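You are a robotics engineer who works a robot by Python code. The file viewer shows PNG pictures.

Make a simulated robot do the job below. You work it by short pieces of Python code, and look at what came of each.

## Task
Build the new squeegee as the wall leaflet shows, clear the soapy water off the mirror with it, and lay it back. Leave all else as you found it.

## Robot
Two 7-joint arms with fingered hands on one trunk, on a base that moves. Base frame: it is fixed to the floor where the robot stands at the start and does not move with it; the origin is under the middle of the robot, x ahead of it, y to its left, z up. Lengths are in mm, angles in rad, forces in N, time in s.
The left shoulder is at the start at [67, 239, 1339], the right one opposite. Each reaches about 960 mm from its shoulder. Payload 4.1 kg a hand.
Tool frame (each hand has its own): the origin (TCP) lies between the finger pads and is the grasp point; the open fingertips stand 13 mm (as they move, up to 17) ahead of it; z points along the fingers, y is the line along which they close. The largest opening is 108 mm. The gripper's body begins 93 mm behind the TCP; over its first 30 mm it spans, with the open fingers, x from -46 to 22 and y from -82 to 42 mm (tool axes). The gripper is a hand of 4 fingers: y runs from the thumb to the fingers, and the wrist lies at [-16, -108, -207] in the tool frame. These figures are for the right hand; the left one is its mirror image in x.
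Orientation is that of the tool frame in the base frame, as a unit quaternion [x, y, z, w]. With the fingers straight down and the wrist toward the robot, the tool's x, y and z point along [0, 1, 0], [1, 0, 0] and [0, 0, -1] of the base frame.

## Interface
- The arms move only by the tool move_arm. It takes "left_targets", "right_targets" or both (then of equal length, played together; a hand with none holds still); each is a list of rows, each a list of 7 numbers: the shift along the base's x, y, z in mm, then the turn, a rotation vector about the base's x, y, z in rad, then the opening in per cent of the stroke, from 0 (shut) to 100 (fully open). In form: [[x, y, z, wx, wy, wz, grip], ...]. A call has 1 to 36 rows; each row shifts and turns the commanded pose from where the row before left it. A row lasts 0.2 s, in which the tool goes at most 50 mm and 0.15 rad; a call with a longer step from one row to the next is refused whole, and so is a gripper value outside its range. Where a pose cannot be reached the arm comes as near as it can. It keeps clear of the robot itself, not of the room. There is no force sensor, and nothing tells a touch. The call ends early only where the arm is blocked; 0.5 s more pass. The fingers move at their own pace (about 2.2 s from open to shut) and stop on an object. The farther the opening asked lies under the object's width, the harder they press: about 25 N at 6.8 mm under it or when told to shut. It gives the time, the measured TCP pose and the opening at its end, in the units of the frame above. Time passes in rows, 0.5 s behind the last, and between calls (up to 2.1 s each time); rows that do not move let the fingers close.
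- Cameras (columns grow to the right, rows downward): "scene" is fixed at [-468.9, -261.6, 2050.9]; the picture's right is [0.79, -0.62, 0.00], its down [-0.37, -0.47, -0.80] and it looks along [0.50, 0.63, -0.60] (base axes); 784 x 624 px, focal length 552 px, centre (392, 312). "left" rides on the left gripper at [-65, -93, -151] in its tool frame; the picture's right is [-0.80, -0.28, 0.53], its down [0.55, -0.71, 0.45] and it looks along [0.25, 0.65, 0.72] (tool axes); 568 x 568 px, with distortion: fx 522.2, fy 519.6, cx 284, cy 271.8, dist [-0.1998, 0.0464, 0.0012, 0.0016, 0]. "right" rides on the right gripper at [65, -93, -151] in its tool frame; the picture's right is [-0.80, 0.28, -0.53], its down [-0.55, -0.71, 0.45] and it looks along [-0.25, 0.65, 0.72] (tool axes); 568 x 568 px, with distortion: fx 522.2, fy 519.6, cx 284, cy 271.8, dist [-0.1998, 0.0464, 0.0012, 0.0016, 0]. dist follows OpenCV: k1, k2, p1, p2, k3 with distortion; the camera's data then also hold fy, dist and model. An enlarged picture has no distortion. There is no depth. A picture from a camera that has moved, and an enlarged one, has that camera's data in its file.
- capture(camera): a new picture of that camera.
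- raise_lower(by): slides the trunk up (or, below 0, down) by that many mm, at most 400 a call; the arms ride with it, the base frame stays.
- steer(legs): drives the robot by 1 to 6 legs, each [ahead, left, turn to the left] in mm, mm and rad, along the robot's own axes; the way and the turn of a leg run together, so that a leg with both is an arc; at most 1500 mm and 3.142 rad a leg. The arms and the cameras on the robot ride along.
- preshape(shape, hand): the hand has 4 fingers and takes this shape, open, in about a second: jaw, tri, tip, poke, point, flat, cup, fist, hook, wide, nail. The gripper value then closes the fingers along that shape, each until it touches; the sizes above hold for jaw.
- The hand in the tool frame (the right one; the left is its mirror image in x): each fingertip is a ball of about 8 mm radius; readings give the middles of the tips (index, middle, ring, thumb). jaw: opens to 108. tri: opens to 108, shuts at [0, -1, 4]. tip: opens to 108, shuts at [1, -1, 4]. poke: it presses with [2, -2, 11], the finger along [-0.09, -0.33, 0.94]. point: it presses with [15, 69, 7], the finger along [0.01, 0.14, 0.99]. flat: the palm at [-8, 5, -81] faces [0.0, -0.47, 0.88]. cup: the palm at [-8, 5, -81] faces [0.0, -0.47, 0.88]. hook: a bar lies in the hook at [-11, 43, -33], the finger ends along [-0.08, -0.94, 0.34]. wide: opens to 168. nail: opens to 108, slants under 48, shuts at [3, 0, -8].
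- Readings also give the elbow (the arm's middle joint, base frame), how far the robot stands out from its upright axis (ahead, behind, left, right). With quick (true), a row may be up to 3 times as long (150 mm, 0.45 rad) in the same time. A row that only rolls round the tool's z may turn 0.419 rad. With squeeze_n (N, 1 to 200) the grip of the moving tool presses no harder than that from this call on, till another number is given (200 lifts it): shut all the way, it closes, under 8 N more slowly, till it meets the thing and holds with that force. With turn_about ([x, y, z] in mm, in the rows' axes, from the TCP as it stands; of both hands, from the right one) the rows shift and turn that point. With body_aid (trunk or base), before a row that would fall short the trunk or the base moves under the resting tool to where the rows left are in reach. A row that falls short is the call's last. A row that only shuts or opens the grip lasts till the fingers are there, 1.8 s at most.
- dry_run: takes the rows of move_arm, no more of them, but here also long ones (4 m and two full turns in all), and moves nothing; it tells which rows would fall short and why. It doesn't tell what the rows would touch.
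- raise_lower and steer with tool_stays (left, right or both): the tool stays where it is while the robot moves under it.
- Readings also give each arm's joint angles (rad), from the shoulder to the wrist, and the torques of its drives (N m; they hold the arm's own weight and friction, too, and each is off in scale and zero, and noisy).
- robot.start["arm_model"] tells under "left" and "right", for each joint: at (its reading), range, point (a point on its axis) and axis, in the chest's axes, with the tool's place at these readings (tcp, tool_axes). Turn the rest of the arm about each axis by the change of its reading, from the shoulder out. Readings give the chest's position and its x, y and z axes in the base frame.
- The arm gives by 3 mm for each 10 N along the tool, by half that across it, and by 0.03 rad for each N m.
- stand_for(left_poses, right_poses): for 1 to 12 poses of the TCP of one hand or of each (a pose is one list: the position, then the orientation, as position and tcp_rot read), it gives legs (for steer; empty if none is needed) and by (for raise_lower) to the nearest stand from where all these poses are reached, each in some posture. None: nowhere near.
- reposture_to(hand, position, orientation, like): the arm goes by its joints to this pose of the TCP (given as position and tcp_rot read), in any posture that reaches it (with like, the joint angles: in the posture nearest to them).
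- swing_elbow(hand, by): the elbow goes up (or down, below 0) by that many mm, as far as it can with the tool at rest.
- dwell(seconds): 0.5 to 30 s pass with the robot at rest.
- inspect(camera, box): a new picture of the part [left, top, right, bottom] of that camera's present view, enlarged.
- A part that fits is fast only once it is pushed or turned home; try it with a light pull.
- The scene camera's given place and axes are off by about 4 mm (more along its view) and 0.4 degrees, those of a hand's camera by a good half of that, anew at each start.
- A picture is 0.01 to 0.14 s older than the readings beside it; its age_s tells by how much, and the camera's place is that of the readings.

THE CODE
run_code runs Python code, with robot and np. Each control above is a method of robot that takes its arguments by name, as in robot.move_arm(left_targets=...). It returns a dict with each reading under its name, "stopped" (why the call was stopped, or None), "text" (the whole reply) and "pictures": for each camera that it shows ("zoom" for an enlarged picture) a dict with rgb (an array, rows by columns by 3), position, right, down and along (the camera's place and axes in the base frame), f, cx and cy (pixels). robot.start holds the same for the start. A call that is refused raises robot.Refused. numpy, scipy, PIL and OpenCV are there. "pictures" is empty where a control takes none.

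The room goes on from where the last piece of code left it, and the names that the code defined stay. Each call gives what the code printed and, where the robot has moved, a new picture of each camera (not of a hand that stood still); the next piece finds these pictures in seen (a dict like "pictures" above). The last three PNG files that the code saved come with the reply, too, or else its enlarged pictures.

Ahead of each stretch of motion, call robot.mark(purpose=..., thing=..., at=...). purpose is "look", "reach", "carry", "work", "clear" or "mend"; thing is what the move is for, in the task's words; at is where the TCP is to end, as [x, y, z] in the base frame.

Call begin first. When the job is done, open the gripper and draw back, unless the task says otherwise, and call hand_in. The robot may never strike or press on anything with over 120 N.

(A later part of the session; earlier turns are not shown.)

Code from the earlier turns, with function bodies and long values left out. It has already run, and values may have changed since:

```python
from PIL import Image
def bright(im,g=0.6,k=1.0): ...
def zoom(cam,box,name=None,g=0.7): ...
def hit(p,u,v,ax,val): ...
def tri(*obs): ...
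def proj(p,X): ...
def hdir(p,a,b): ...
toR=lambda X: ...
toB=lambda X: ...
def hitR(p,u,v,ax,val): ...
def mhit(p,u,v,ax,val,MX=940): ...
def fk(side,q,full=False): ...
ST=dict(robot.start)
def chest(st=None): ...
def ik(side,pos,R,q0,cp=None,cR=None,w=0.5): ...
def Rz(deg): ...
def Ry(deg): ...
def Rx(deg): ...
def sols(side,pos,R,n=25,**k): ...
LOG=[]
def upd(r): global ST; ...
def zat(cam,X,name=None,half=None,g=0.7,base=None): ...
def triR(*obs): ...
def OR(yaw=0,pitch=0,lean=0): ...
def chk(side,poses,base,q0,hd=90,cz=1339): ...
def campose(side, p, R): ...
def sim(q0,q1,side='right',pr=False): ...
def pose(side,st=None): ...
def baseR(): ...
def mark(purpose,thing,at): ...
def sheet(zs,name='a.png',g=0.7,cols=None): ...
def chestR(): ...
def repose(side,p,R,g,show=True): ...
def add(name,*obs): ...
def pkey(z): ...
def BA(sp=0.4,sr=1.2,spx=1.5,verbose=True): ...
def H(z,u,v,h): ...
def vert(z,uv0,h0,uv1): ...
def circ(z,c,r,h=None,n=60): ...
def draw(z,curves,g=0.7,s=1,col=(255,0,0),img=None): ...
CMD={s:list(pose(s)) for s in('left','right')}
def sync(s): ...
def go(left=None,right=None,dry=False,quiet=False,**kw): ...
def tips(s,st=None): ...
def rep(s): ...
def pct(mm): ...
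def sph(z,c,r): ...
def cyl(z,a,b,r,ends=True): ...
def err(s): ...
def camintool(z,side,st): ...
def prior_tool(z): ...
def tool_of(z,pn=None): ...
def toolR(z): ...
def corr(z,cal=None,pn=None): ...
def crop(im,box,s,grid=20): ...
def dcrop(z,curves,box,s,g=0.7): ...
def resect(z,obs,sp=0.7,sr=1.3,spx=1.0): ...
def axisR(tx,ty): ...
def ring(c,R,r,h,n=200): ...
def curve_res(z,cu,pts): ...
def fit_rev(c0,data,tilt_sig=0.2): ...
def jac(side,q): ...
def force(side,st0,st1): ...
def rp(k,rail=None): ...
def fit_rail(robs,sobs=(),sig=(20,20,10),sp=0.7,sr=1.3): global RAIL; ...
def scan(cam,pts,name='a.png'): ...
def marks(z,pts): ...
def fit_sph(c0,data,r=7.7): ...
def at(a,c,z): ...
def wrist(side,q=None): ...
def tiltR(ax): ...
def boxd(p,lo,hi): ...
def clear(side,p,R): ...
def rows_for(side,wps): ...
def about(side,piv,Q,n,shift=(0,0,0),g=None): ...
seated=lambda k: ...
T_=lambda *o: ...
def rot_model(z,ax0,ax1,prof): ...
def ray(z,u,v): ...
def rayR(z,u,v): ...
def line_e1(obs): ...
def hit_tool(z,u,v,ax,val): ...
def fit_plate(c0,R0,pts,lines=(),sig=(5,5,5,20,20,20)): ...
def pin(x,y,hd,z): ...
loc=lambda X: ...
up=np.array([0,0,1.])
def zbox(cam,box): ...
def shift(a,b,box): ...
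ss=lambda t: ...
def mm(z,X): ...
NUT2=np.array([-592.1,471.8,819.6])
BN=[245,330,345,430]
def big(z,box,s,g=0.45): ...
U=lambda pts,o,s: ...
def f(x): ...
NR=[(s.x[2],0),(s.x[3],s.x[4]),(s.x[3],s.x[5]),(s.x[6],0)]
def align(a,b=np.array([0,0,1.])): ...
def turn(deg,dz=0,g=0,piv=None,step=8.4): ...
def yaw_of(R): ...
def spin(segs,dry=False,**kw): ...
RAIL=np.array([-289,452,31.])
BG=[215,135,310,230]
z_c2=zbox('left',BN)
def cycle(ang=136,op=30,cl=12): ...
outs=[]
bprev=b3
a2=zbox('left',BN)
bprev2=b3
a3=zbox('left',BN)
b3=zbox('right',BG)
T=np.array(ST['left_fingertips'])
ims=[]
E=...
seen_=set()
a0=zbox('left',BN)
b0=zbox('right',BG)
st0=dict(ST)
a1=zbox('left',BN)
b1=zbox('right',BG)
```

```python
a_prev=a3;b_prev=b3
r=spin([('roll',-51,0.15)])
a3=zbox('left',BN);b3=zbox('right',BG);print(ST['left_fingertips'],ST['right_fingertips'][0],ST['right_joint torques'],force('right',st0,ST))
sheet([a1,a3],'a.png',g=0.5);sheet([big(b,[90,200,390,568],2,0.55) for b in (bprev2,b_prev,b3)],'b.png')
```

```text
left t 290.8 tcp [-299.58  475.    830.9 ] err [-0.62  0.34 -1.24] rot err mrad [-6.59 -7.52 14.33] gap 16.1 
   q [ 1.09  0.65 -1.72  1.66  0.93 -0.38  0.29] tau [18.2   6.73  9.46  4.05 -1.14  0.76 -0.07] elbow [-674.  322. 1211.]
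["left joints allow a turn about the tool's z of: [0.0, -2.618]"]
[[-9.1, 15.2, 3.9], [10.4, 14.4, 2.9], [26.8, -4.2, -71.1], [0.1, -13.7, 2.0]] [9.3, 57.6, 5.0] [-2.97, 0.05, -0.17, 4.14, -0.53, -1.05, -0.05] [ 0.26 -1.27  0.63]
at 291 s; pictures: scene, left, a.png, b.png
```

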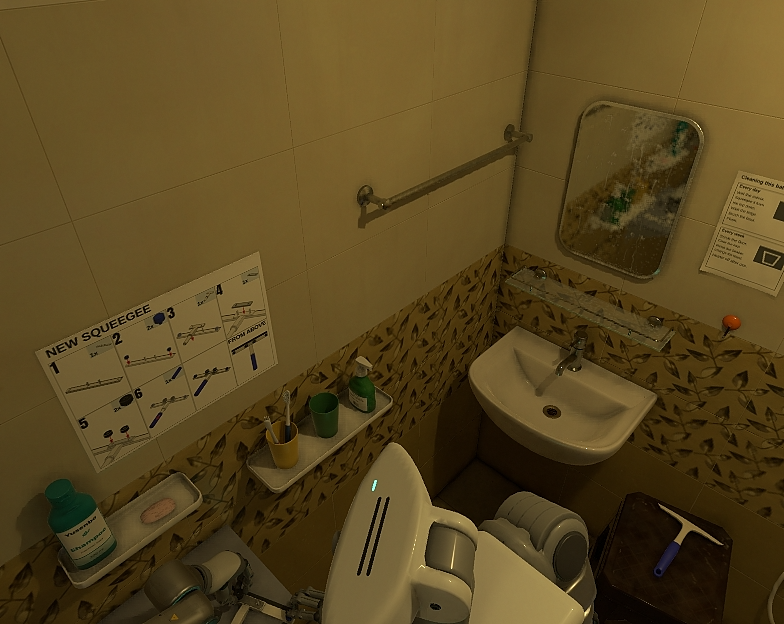

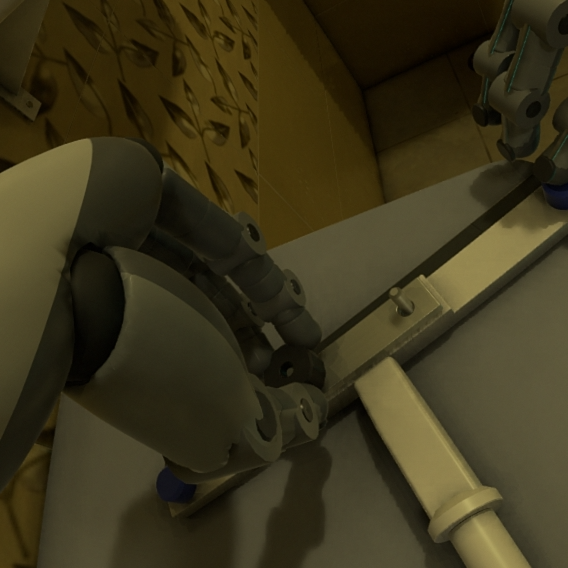

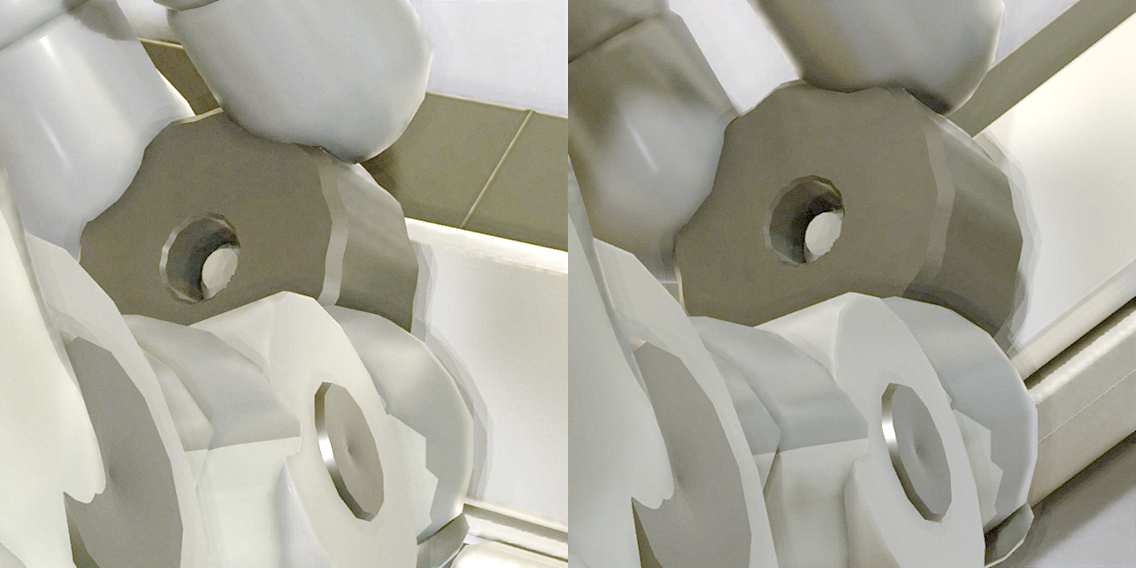

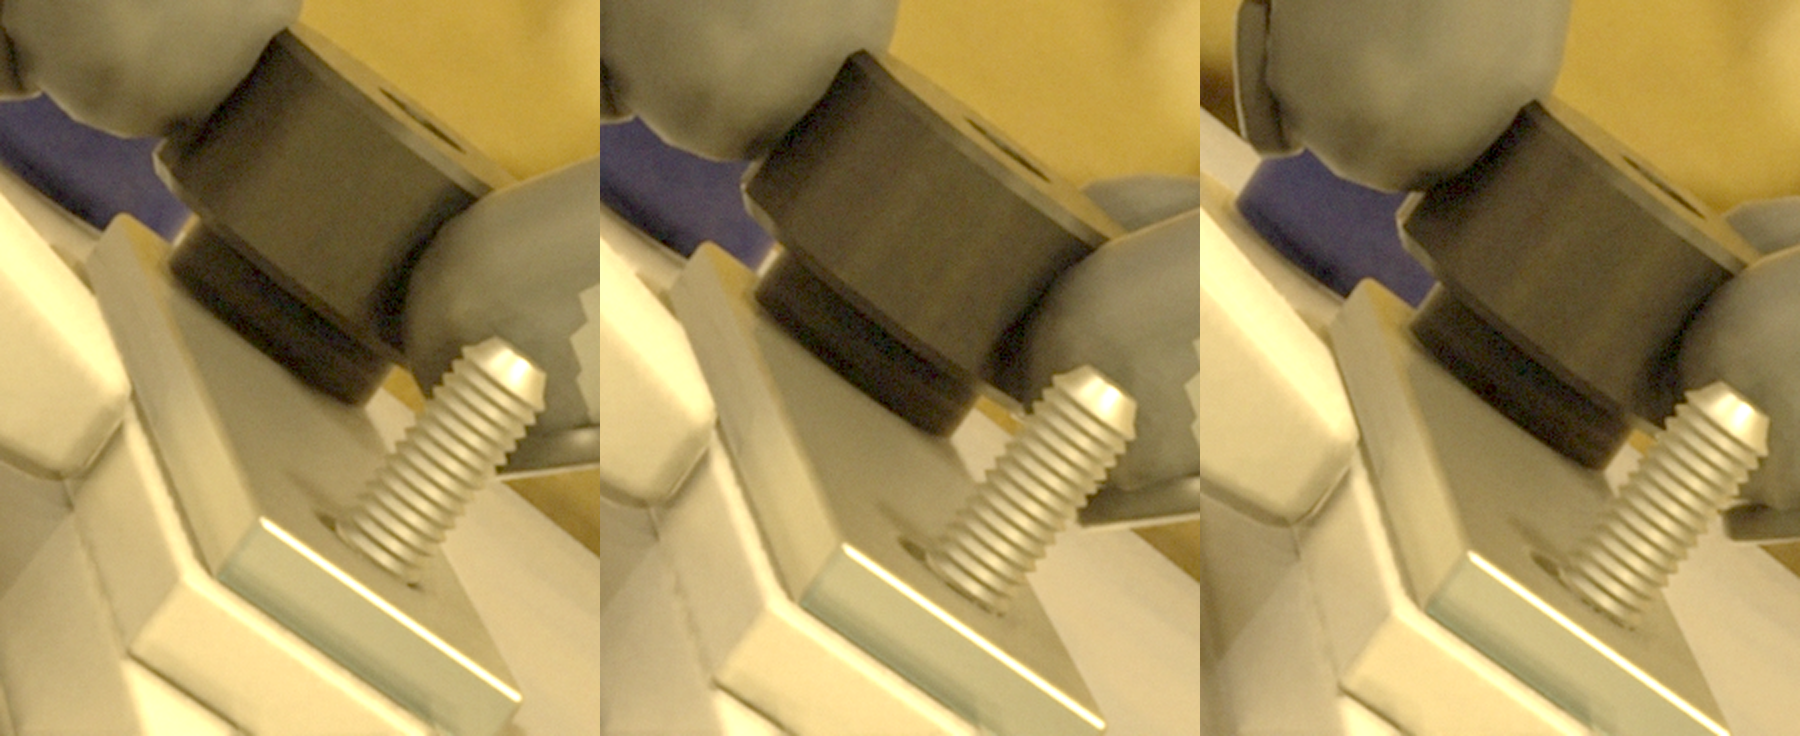

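```python
r=spin([('roll',-12,0.11)])
a4=zbox('left',BN);b4=zbox('right',BG);print(ST['left_fingertips'],ST['right_fingertips'][0],ST['right_joint torques'],force('right',st0,ST))
sheet([big(a,[90,60,490,400],2,0.6) for a in (a3,a4)],'a.png');sheet([big(b,[90,200,390,568],2,0.55) for b in (b3,b4)],'b.png')
```

```text
left t 292.0 tcp [-300.37  475.12  832.2 ] err [-1.37  0.26  0.06] rot err mrad [-2.94 -2.72 10.02] gap 14.6 
   q [ 1.33  0.56 -2.    1.61  1.51 -0.16 -0.2 ] tau [19.89  7.08  7.82  1.   -1.11  0.49 -0.03] elbow [-622.  361. 1284.]
["left joints allow a turn about the tool's z of: [0.0, 0.0]"]
[[-9.3, 15.0, 4.0], [10.6, 14.1, 3.5], [26.8, -4.2, -71.1], [0.6, -12.5, 2.5]] [7.7, 58.0, 5.5] [-3.2, -0.07, -0.25, 4.28, -0.6, -1.07, -0.11] [-0.06 -1.3   0.48]
at 292 s; pictures: scene, left, a.png, b.png
```

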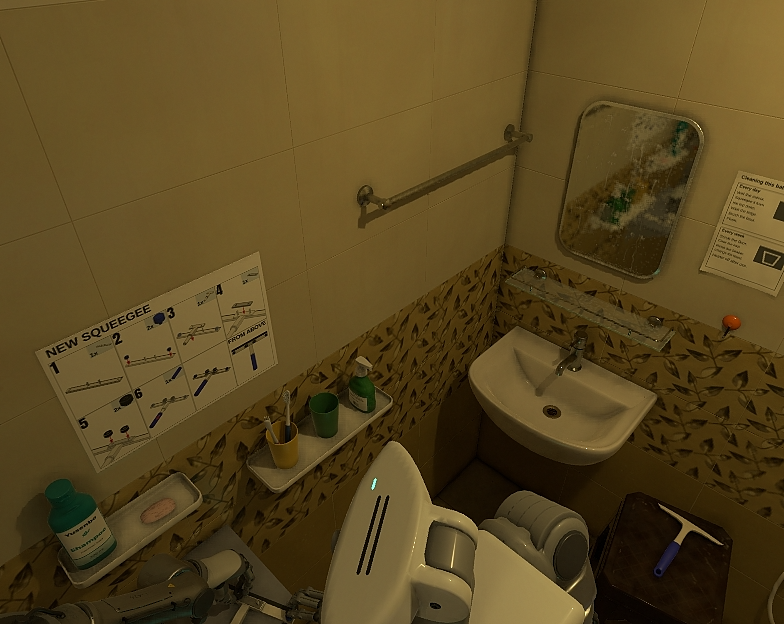

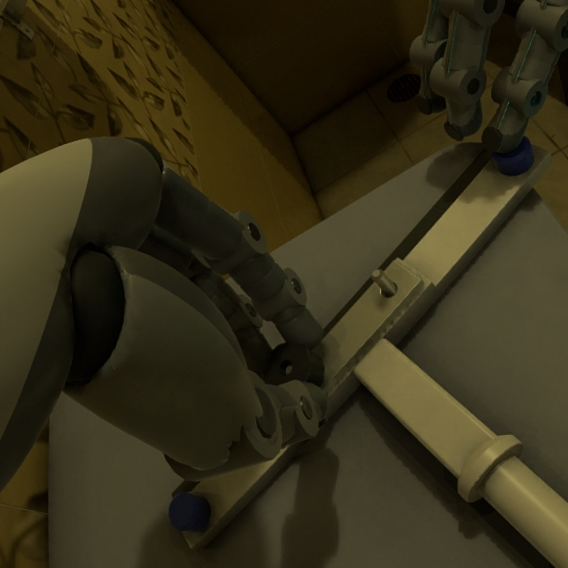

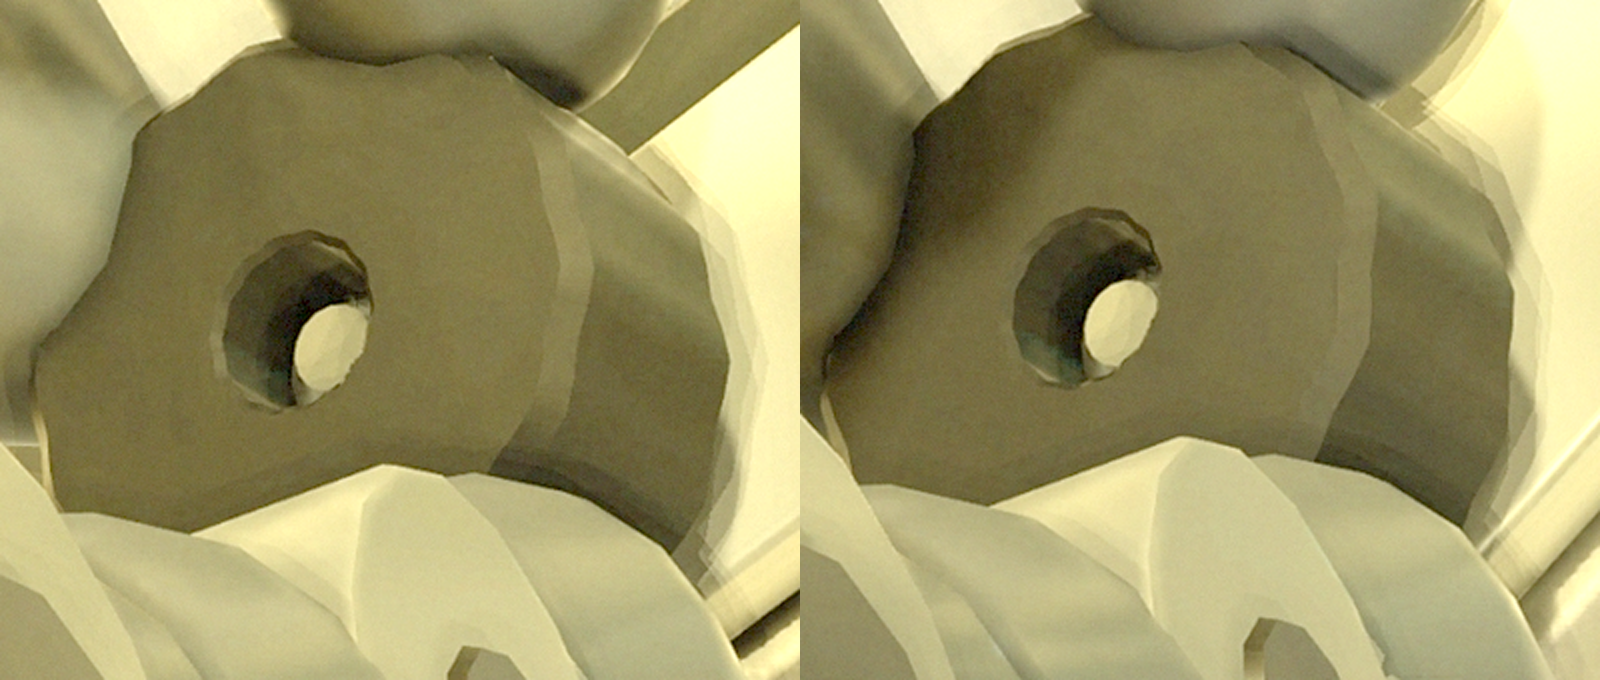

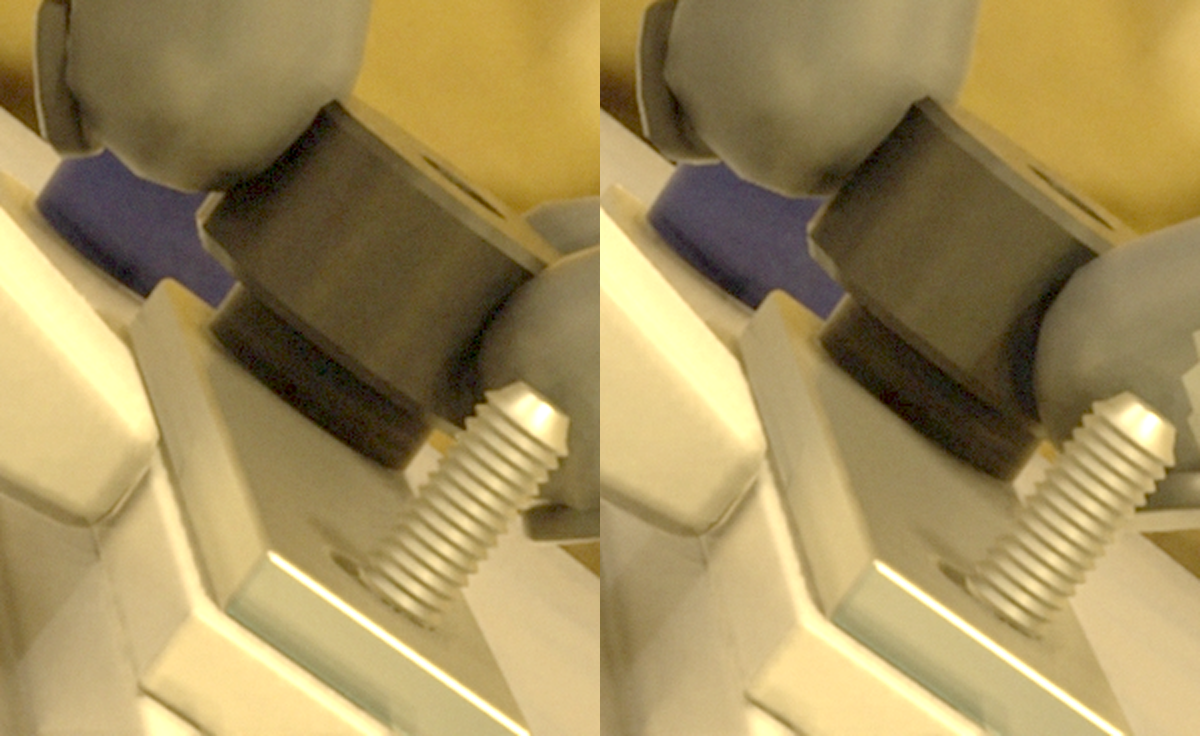

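```python
q,Rq=CMD['left']
Rn=OR(58,4,0);nest=np.array([0,2.5,3.8])
pg=NUT2+[0,0,-5.5]-Rn@nest
w=[(q,Rq,pct(30),1),(q+12*up,OR(-78,0,0),pct(32),1),(q+[-8,0,28],OR(-62,1,0),pct(33),2),(pg+[60,0,42],OR(44,4,0),pct(33),13),(pg+[0,0,24],Rn,pct(33),3)]
r=go(left=w+[(pg,Rn,pct(33),2)],dry=True)
assert 'every row' in r['text']
mark('reach','thumb nut',pg)
r=go(left=w)
zl=zat('left',NUT2,half=80);zr2=zbox('right',BG)
sheet([draw(zl,[ring(NUT2,np.eye(3),10.2,0)]),zr2],'a.png',g=0.55)
```

```text
23 rows; every row is in reach
left fingertips at the last pose, as now bent (base frame): [[-665.0, 392.0, 815.0], [-672.0, 373.0, 815.0], [-657.0, 349.0, 889.0], [-643.0, 372.0, 815.0]]
left t 297.6 tcp [-591.33  470.67  842.7 ] err [-1.56  0.34  0.98] rot err mrad [ 0.81 -2.36  6.97] gap 32.8 
   q [ 0.38  0.62 -0.89  1.77  0.02 -1.78  1.92] tau [13.31  7.28  7.64  5.71 -2.5  -0.27  0.15] elbow [-724.  143. 1050.]
["left joints allow a turn about the tool's z of: [6.283, -1.396]"]
at 298 s; pictures: scene, left, a.png
```

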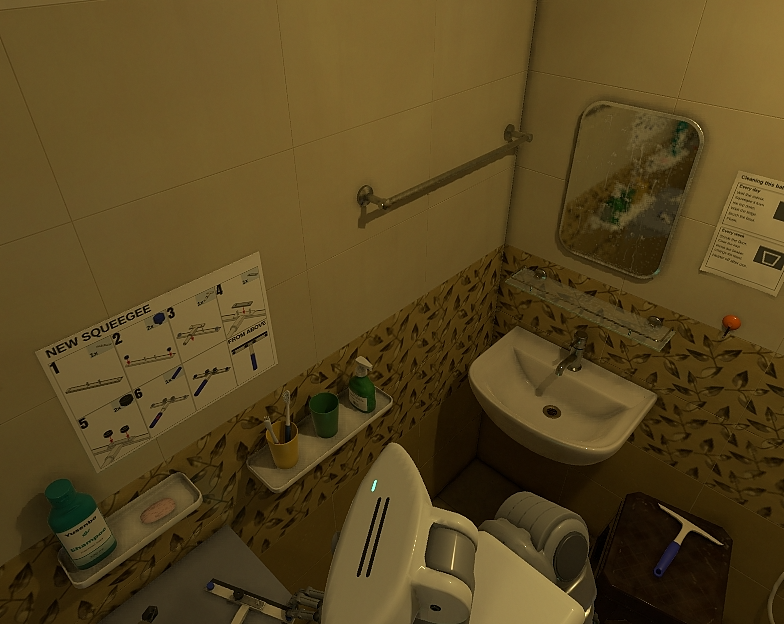

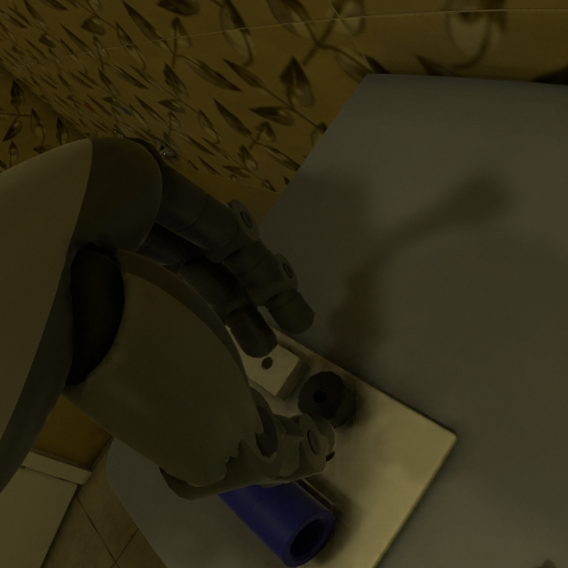

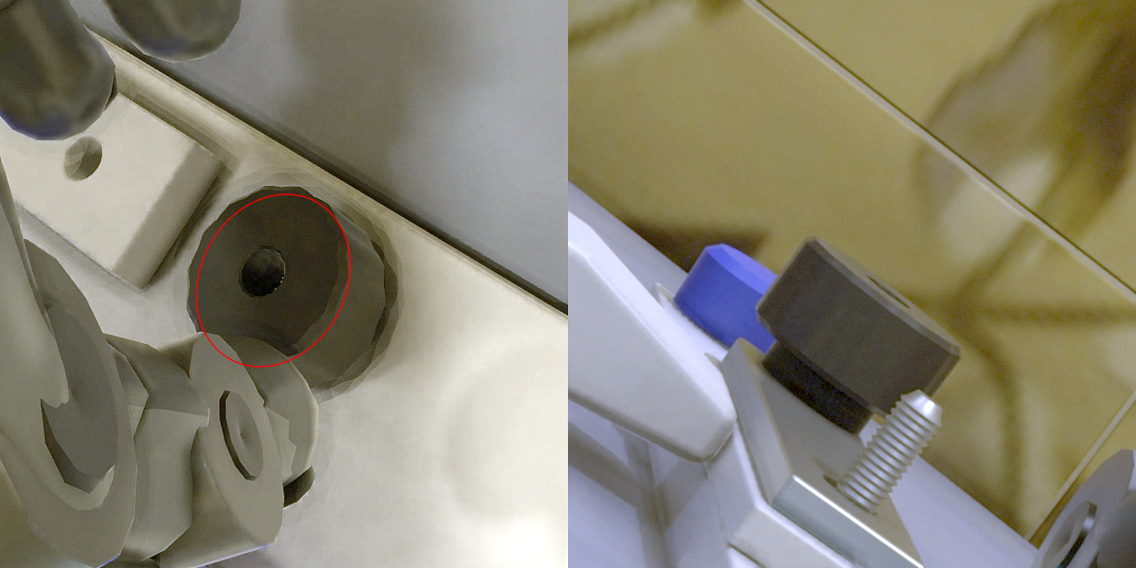

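```python
N2=H(zl,263,272,819.2);print(N2)
b1_=H(zl,222,160,802.4);b2_=H(zl,143,290,802.4);print(b1_,b2_)
for h in (806,808,810,812): print(h,H(zl,199,151,h),H(zl,121,256,h),H(zl,82,158,h))
zg=zbox('left',[200,440,360,568])
sheet([zg],'a.png',g=0.5)
```

```text
[-593.77  471.85  819.2 ]
[-621.62  481.03  802.4 ] [-620.96  460.92  802.4 ]
806 [-622.83  480.26  806.  ] [-624.31  463.    806.  ] [-640.02  470.73  806.  ]
808 [-621.16  480.18  808.  ] [-622.62  463.11  808.  ] [-638.15  470.75  808.  ]
810 [-619.48  480.1   810.  ] [-620.92  463.22  810.  ] [-636.29  470.77  810.  ]
812 [-617.81  480.02  812.  ] [-619.23  463.33  812.  ] [-634.42  470.8   812.  ]
at 298 s; pictures: a.png
```

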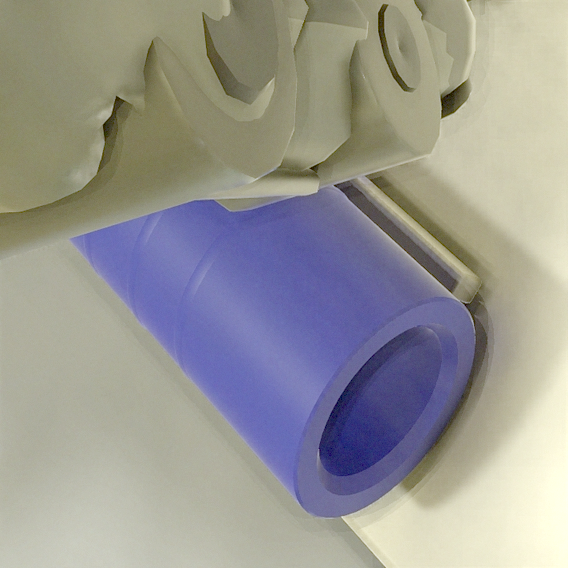

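```python
p,R=toolR(zl);CMD['left'][0]=(p+CMD['left'][0]+(N2-NUT2)*[1,1,0])/2 if False else p.copy()
Rn=OR(50,4,0);pg=N2+[0,0,-3.4]-Rn@np.array([0,3.0,3.8])
r=go(left=[(pg+[0,0,15],Rn,pct(28),2),(pg,Rn,pct(28),3)])
print(ST['left_fingertips'])
z_o=zbox('left',[225,300,345,420]);sheet([z_o],'a.png',g=0.5)
```

```text
left t 299.0 tcp [-591.03  469.92  819.6 ] err [0.25 0.16 0.22] rot err mrad [ 5.25  6.17 -0.6 ] gap 26.8 
   q [ 0.37  0.66 -0.96  1.75 -0.01 -1.63  1.88] tau [10.62  7.5   6.55  5.   -1.23 -0.42  0.13] elbow [-736.  136. 1051.]
["left joints allow a turn about the tool's z of: [6.283, -0.698]"]
[[-8.6, 21.1, 4.7], [8.5, 19.7, 2.5], [26.8, -7.8, -59.6], [1.0, -22.1, 2.1]]
at 299 s; pictures: scene, left, a.png
```

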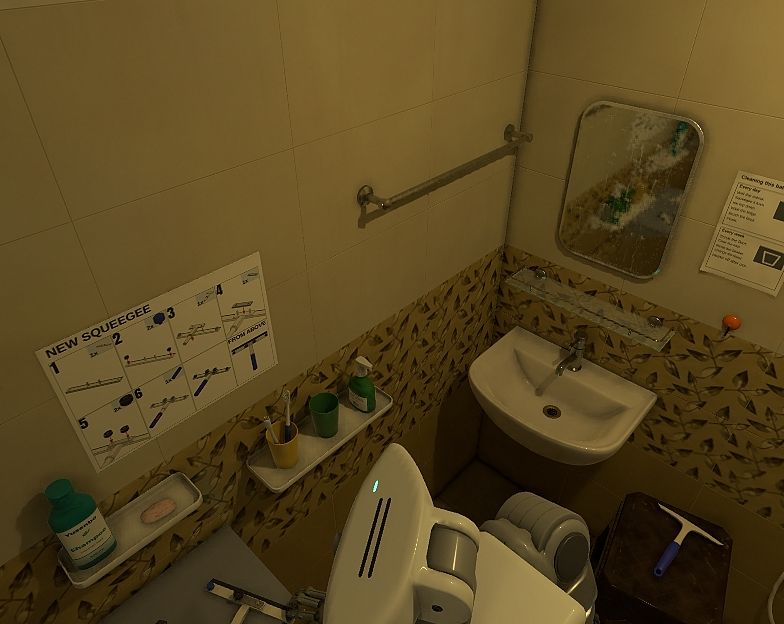

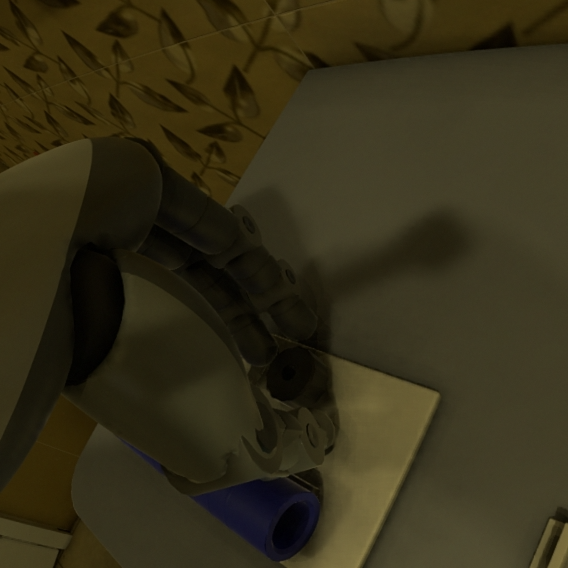

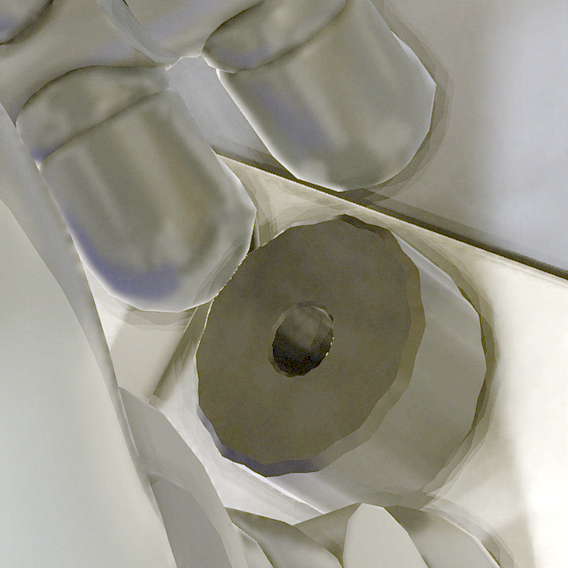

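```python
q,Rq=CMD['left']
r=go(left=[(q,Rq,pct(12),1),(q,Rq,pct(12),2)],squeeze_n=25,quiet=True);print(ST['left_fingertips'])
z_n0=zbox('left',BN)
Rs=OR(56,4,0);ps=rp([0.3,-24,21.1])+[0,0,7+16]-Rs@[0,2.5,0.4]
w=[(q+4*up,Rq,None,1),(q+24*up,Rq,None,2),(q+[40,-3,40],Rq,None,2),(ps+[-28,0,6],Rs,None,6),(ps,Rs,None,2)]
r=go(left=w+[(ps-20*up,Rs,None,2),(ps-20*up,OR(60,0,0),None,1)],dry=True)
assert 'every row' in r['text']
mark('carry','thumb nut',ps-18*up)
r=go(left=w)
z_n2=zbox('left',BN);print(ST['left_fingertips'])
zl2=zat('left',rp([12,100,0]),half=60);zl3=zat('left',rp([15,-66,0]),half=70);zr=zat('right',rp([0,-24,26]));zr3=zat('right',rp([5,-105,0]),half=60)
sheet([z_n0,z_n2,zr],'a.png',g=0.5);sheet([marks(zl2,['lipF','rFF','seamFo']),marks(zl3,['seam4','seam3']),marks(zr3,['lipN','rNB','rNF'])],'b.png')
```

```text
["left joints allow a turn about the tool's z of: [6.283, -0.698]"]
[[-8.7, 12.4, 3.9], [9.2, 15.4, 3.0], [26.4, -7.8, -66.8], [0.2, -14.4, 1.6]]
16 rows; every row is in reach
left fingertips at the last pose, as now bent (base frame): [[-345.0, 397.0, 828.0], [-354.0, 382.0, 828.0], [-340.0, 357.0, 898.0], [-324.0, 380.0, 829.0]]
left t 304.3 tcp [-276.33  431.69  852.7 ] err [-0.2   0.64  0.72] rot err mrad [-0.44 -1.53 -0.28] gap 13.0 
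   q [ 0.49 -0.08 -0.99  1.38 -0.3  -2.    1.95] tau [12.43 -3.84  3.82  7.78 -2.15 -0.34  0.13] elbow [-457.  161. 1009.]
["left joints allow a turn about the tool's z of: [5.585, 0.0]"]
[[-8.7, 12.4, 3.9], [8.9, 14.4, 3.6], [26.8, -4.2, -70.6], [-0.3, -14.9, 3.5]]
at 304 s; pictures: scene, left, a.png, b.png
```

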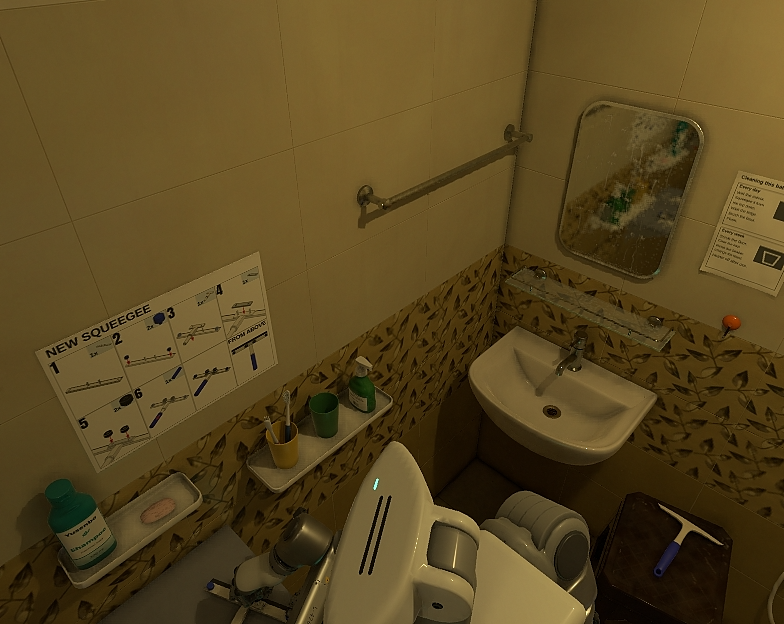

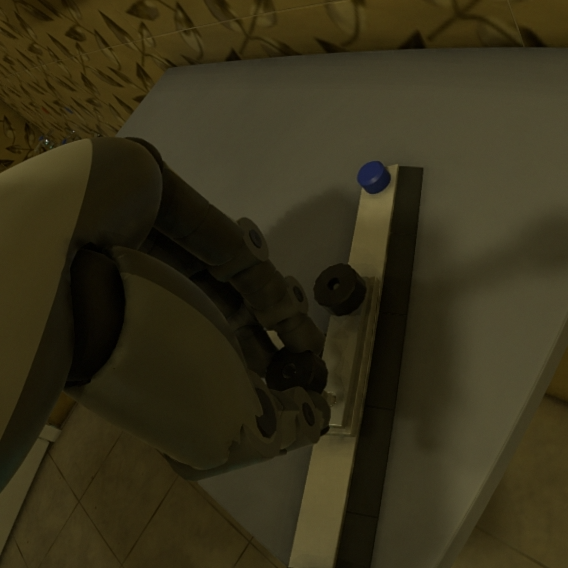

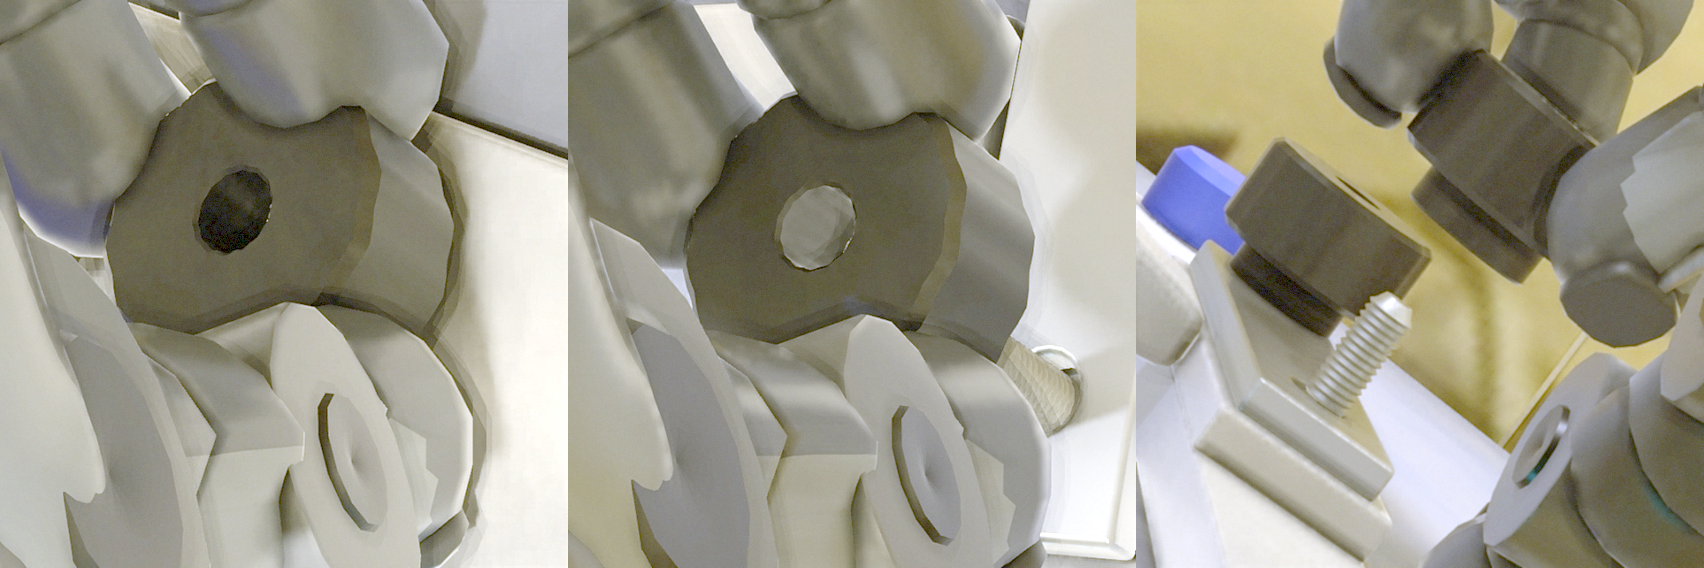

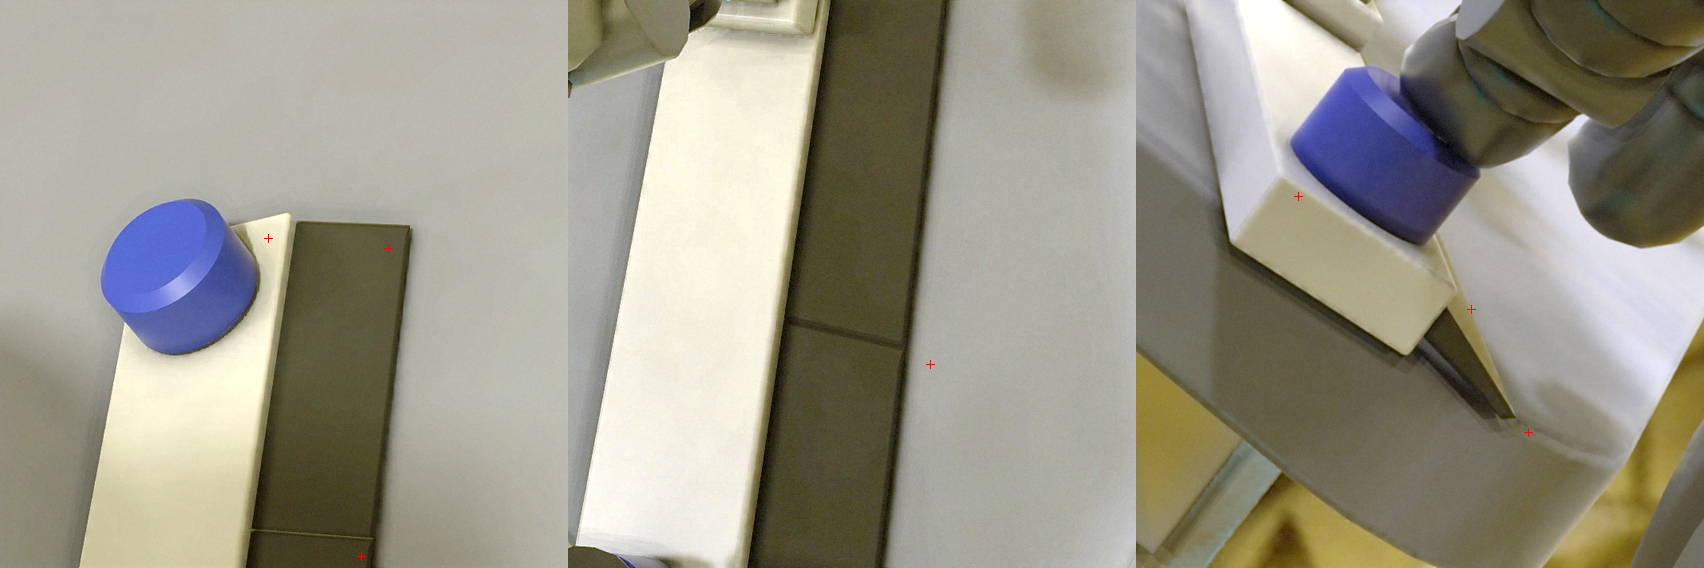

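```python
zl4=zat('left',rp([0,24,25]),half=50)
fit_rail([(zl2,'rFF',290,213),(zl2,'lipF',410,226),(zl2,'seamFo',372,538),(zl3,'seam4',335,347),(zr3,'rNB',145,173),(zr3,'rNF',319,291),(zr3,'lipN',380,419),(zr,'stud2',259,302),(zr,[0,24,24.8],217,190)],sig=(3,3,3),sp=1.2)
Image.fromarray(big(z_n2,[100,80,530,450],2,0.55)).save('a.png')
Image.fromarray(big(zr,[160,30,480,430],2,0.55)).save('b.png')
sheet([marks(zl4,[rp([0,24,24.8])])],'c.png',g=0.5)
```

```text
left [ 1.15 -0.29 -1.52 -0.37 -0.35 -0.25]
right [-1.13  0.14 -0.78  4.21  0.73  0.37]
RAIL [-288.81  454.91   23.76] res [-0.3  0.7  0.5  0.1  0.  -0.8 -0.1  0.1  0.2  1.9  0.8  0.2 -1.7 -1.  -1.7  0.3  5.4 -1.3]
at 304 s; pictures: a.png, b.png, c.png
```

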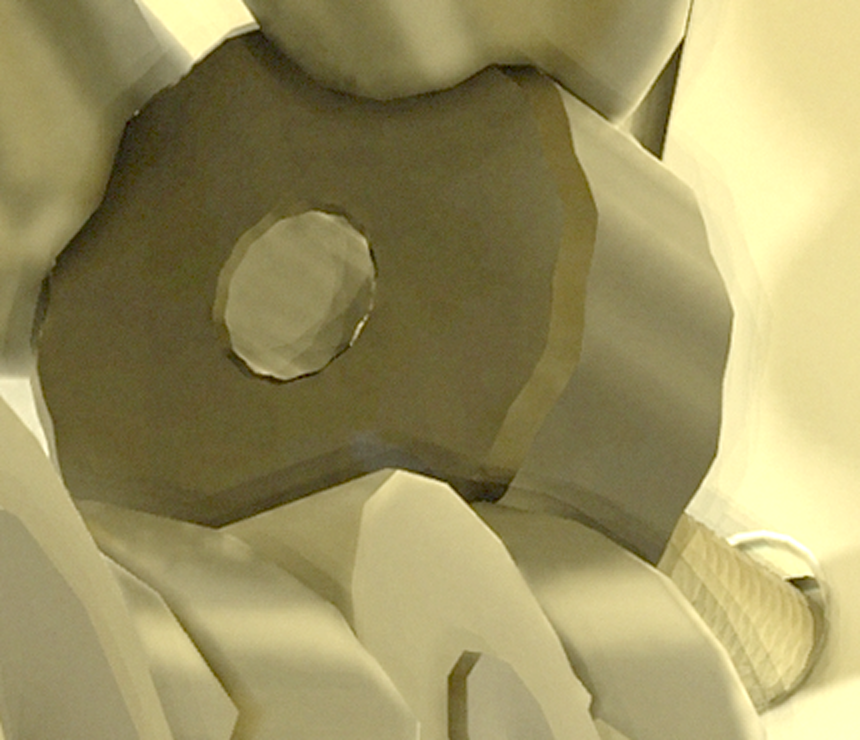

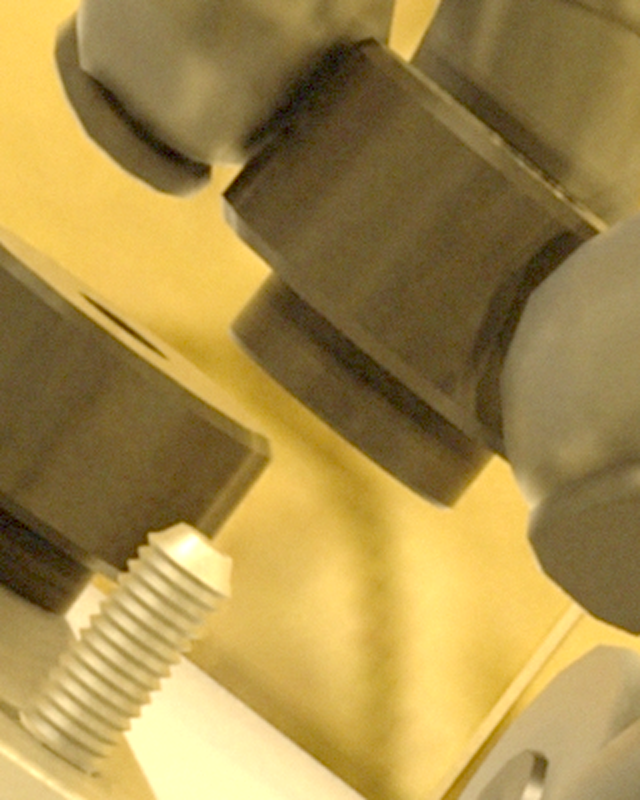

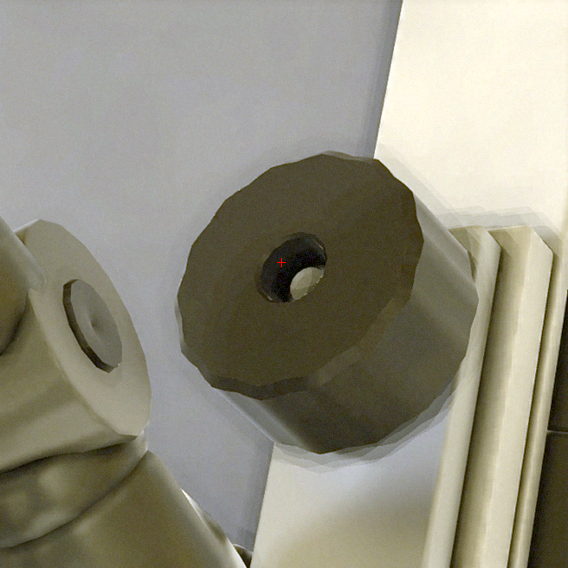

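```python
cur=[U([(250,28),(190,75),(135,118),(50,275),(38,350),(55,455),(500,68),(535,110),(562,210),(550,335),(510,415),(488,460)],(100,80),2),
U([(555,85),(575,150),(597,212),(582,365),(540,430),(510,485)],(100,80),2),
U([(690,190),(710,255),(733,315),(718,450),(685,510),(660,565)],(100,80),2),
U([(310,203),(355,218),(378,270),(368,320),(335,360),(280,382),(240,368),(215,320),(225,255),(265,215)],(100,80),2)]
p,R=toolR(zl2)
cN,RN=fit_rev(p+R@[0,2,0],[(z_n2,r,h,p_) for (r,h),p_ in zip(NR,cur)]+[(zr,6.9,-16,U([(232,330),(452,508),(280,385),(340,435),(400,482)],(160,30),2)),(zr,10.93,-10.24,U([(224,197),(330,305),(420,380)],(160,30),2)),(zr,10.22,0,U([(374,40),(480,130),(590,220)],(160,30),2))])
cN2=T_((z_n2,248,226),(zr,160+505/2,30+150/2));print(cN2)
print(R.T@(cN-p),'top',loc(cN),'bottom',loc(cN-16*RN[:,2]),Rz(RAIL[2]).T@RN[:,2])
far=T_((zl4,293,267),(zr,221,193));print('far nut',loc(far[0]),far[1])
o,d=rayR(zr,261,300);t=(-24.03-loc(o)[1])/(Rz(RAIL[2]).T@d)[1];print('tip',loc(o+t*d))
o,d=rayR(zr,190,402);t=(-24.03-loc(o)[1])/(Rz(RAIL[2]).T@d)[1];print('base',loc(o+t*d))
S2=rp([0.8,-24.0,21.3])
sheet([draw(z,[ring(cN,RN,r,h) for r,h in NR+[(6.9,-16)]]+[ring(S2-[0.3,0.1,0],np.eye(3),3,-12),ring(S2,np.eye(3),1.8,0)]) for z in (z_n2,zr)],'a.png')
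```

```text
centre [-276.56  434.11  852.48] axis [ 0.03 -0.02  1.  ] rms 3.16
(array([-278.17,  434.1 ,  851.78]), array([0.87, 0.87]))
[-0.93  3.05 -0.58] top [  2.83 -23.98  44.82] bottom [  2.47 -23.49  28.83] [ 0.02 -0.03  1.  ]
far nut [ 0.37 23.98 24.16] [0.28 0.28]
tip [ -0.02 -24.03  21.5 ]
base [  0.34 -24.03   9.57]
at 304 s; pictures: a.png
```

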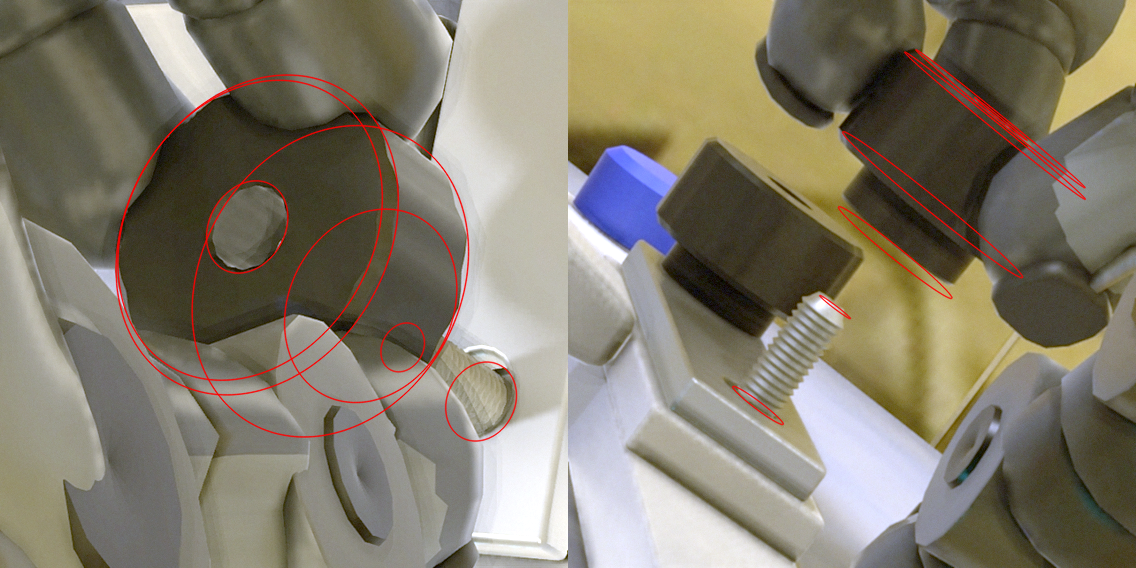

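```python
CMD['left'][0]=p.copy()
cN,RN=fit_rev(cN,[(z_n2,r,h,p_) for (r,h),p_ in zip(NR,cur)]+[(zr,6.9,-15,U([(232,330),(452,508),(280,385),(340,435),(400,482)],(160,30),2)),(zr,10.93,-10.24,U([(224,197),(330,305),(420,380)],(160,30),2)),(zr,10.22,0,U([(374,40),(480,130),(590,220)],(160,30),2))])
bot=cN-15*RN[:,2];print(loc(cN),loc(bot),Rz(RAIL[2]).T@RN[:,2])
nT=R.T@(cN-p);aT=R.T@RN[:,2]
ax=Rz(RAIL[2])@np.array([-0.012,0,1]);ax/=np.linalg.norm(ax)
r=go(left=about('left',bot,align(RN[:,2],ax),3,rp([0.0,-23.9,22.8])-bot,None))
z_n3=zbox('left',BN);print(ST['left_fingertips'],shift(z_n2,z_n3,[190,160,310,290]))
zl2=zat('left',rp([12,100,0]),half=60);zl3=zat('left',rp([15,-66,0]),half=70);BG2=[228,140,323,235];zr=zbox('right',BG2)
sheet([z_n3,zr],'a.png',g=0.5);sheet([marks(zl2,['lipF','rFF','seamFo']),marks(zl3,['seam4','seam3'])],'b.png')
```

```text
centre [-276.63  434.11  852.4 ] axis [ 0.03 -0.01  1.  ] rms 2.12
[  2.77 -23.95  44.74] [  2.36 -23.68  29.75] [ 0.03 -0.02  1.  ]
left t 305.4 tcp [-279.51  430.04  843.7 ] err [-2.22 -0.48 -1.14] rot err mrad [0.9  0.37 9.72] gap 13.5 
   q [ 0.5  -0.03 -1.04  1.42 -0.2  -2.    2.03] tau [13.28 -3.56  4.82  8.23 -2.17 -0.37  0.12] elbow [-476.  166. 1007.]
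["left joints allow a turn about the tool's z of: [2.618, 0.0]"]
[[-10.6, 12.1, 4.6], [9.3, 15.1, 3.9], [26.8, -4.7, -69.6], [-0.3, -14.9, 3.5]] (2, -5, 0.94)
at 305 s; pictures: scene, left, a.png, b.png
```

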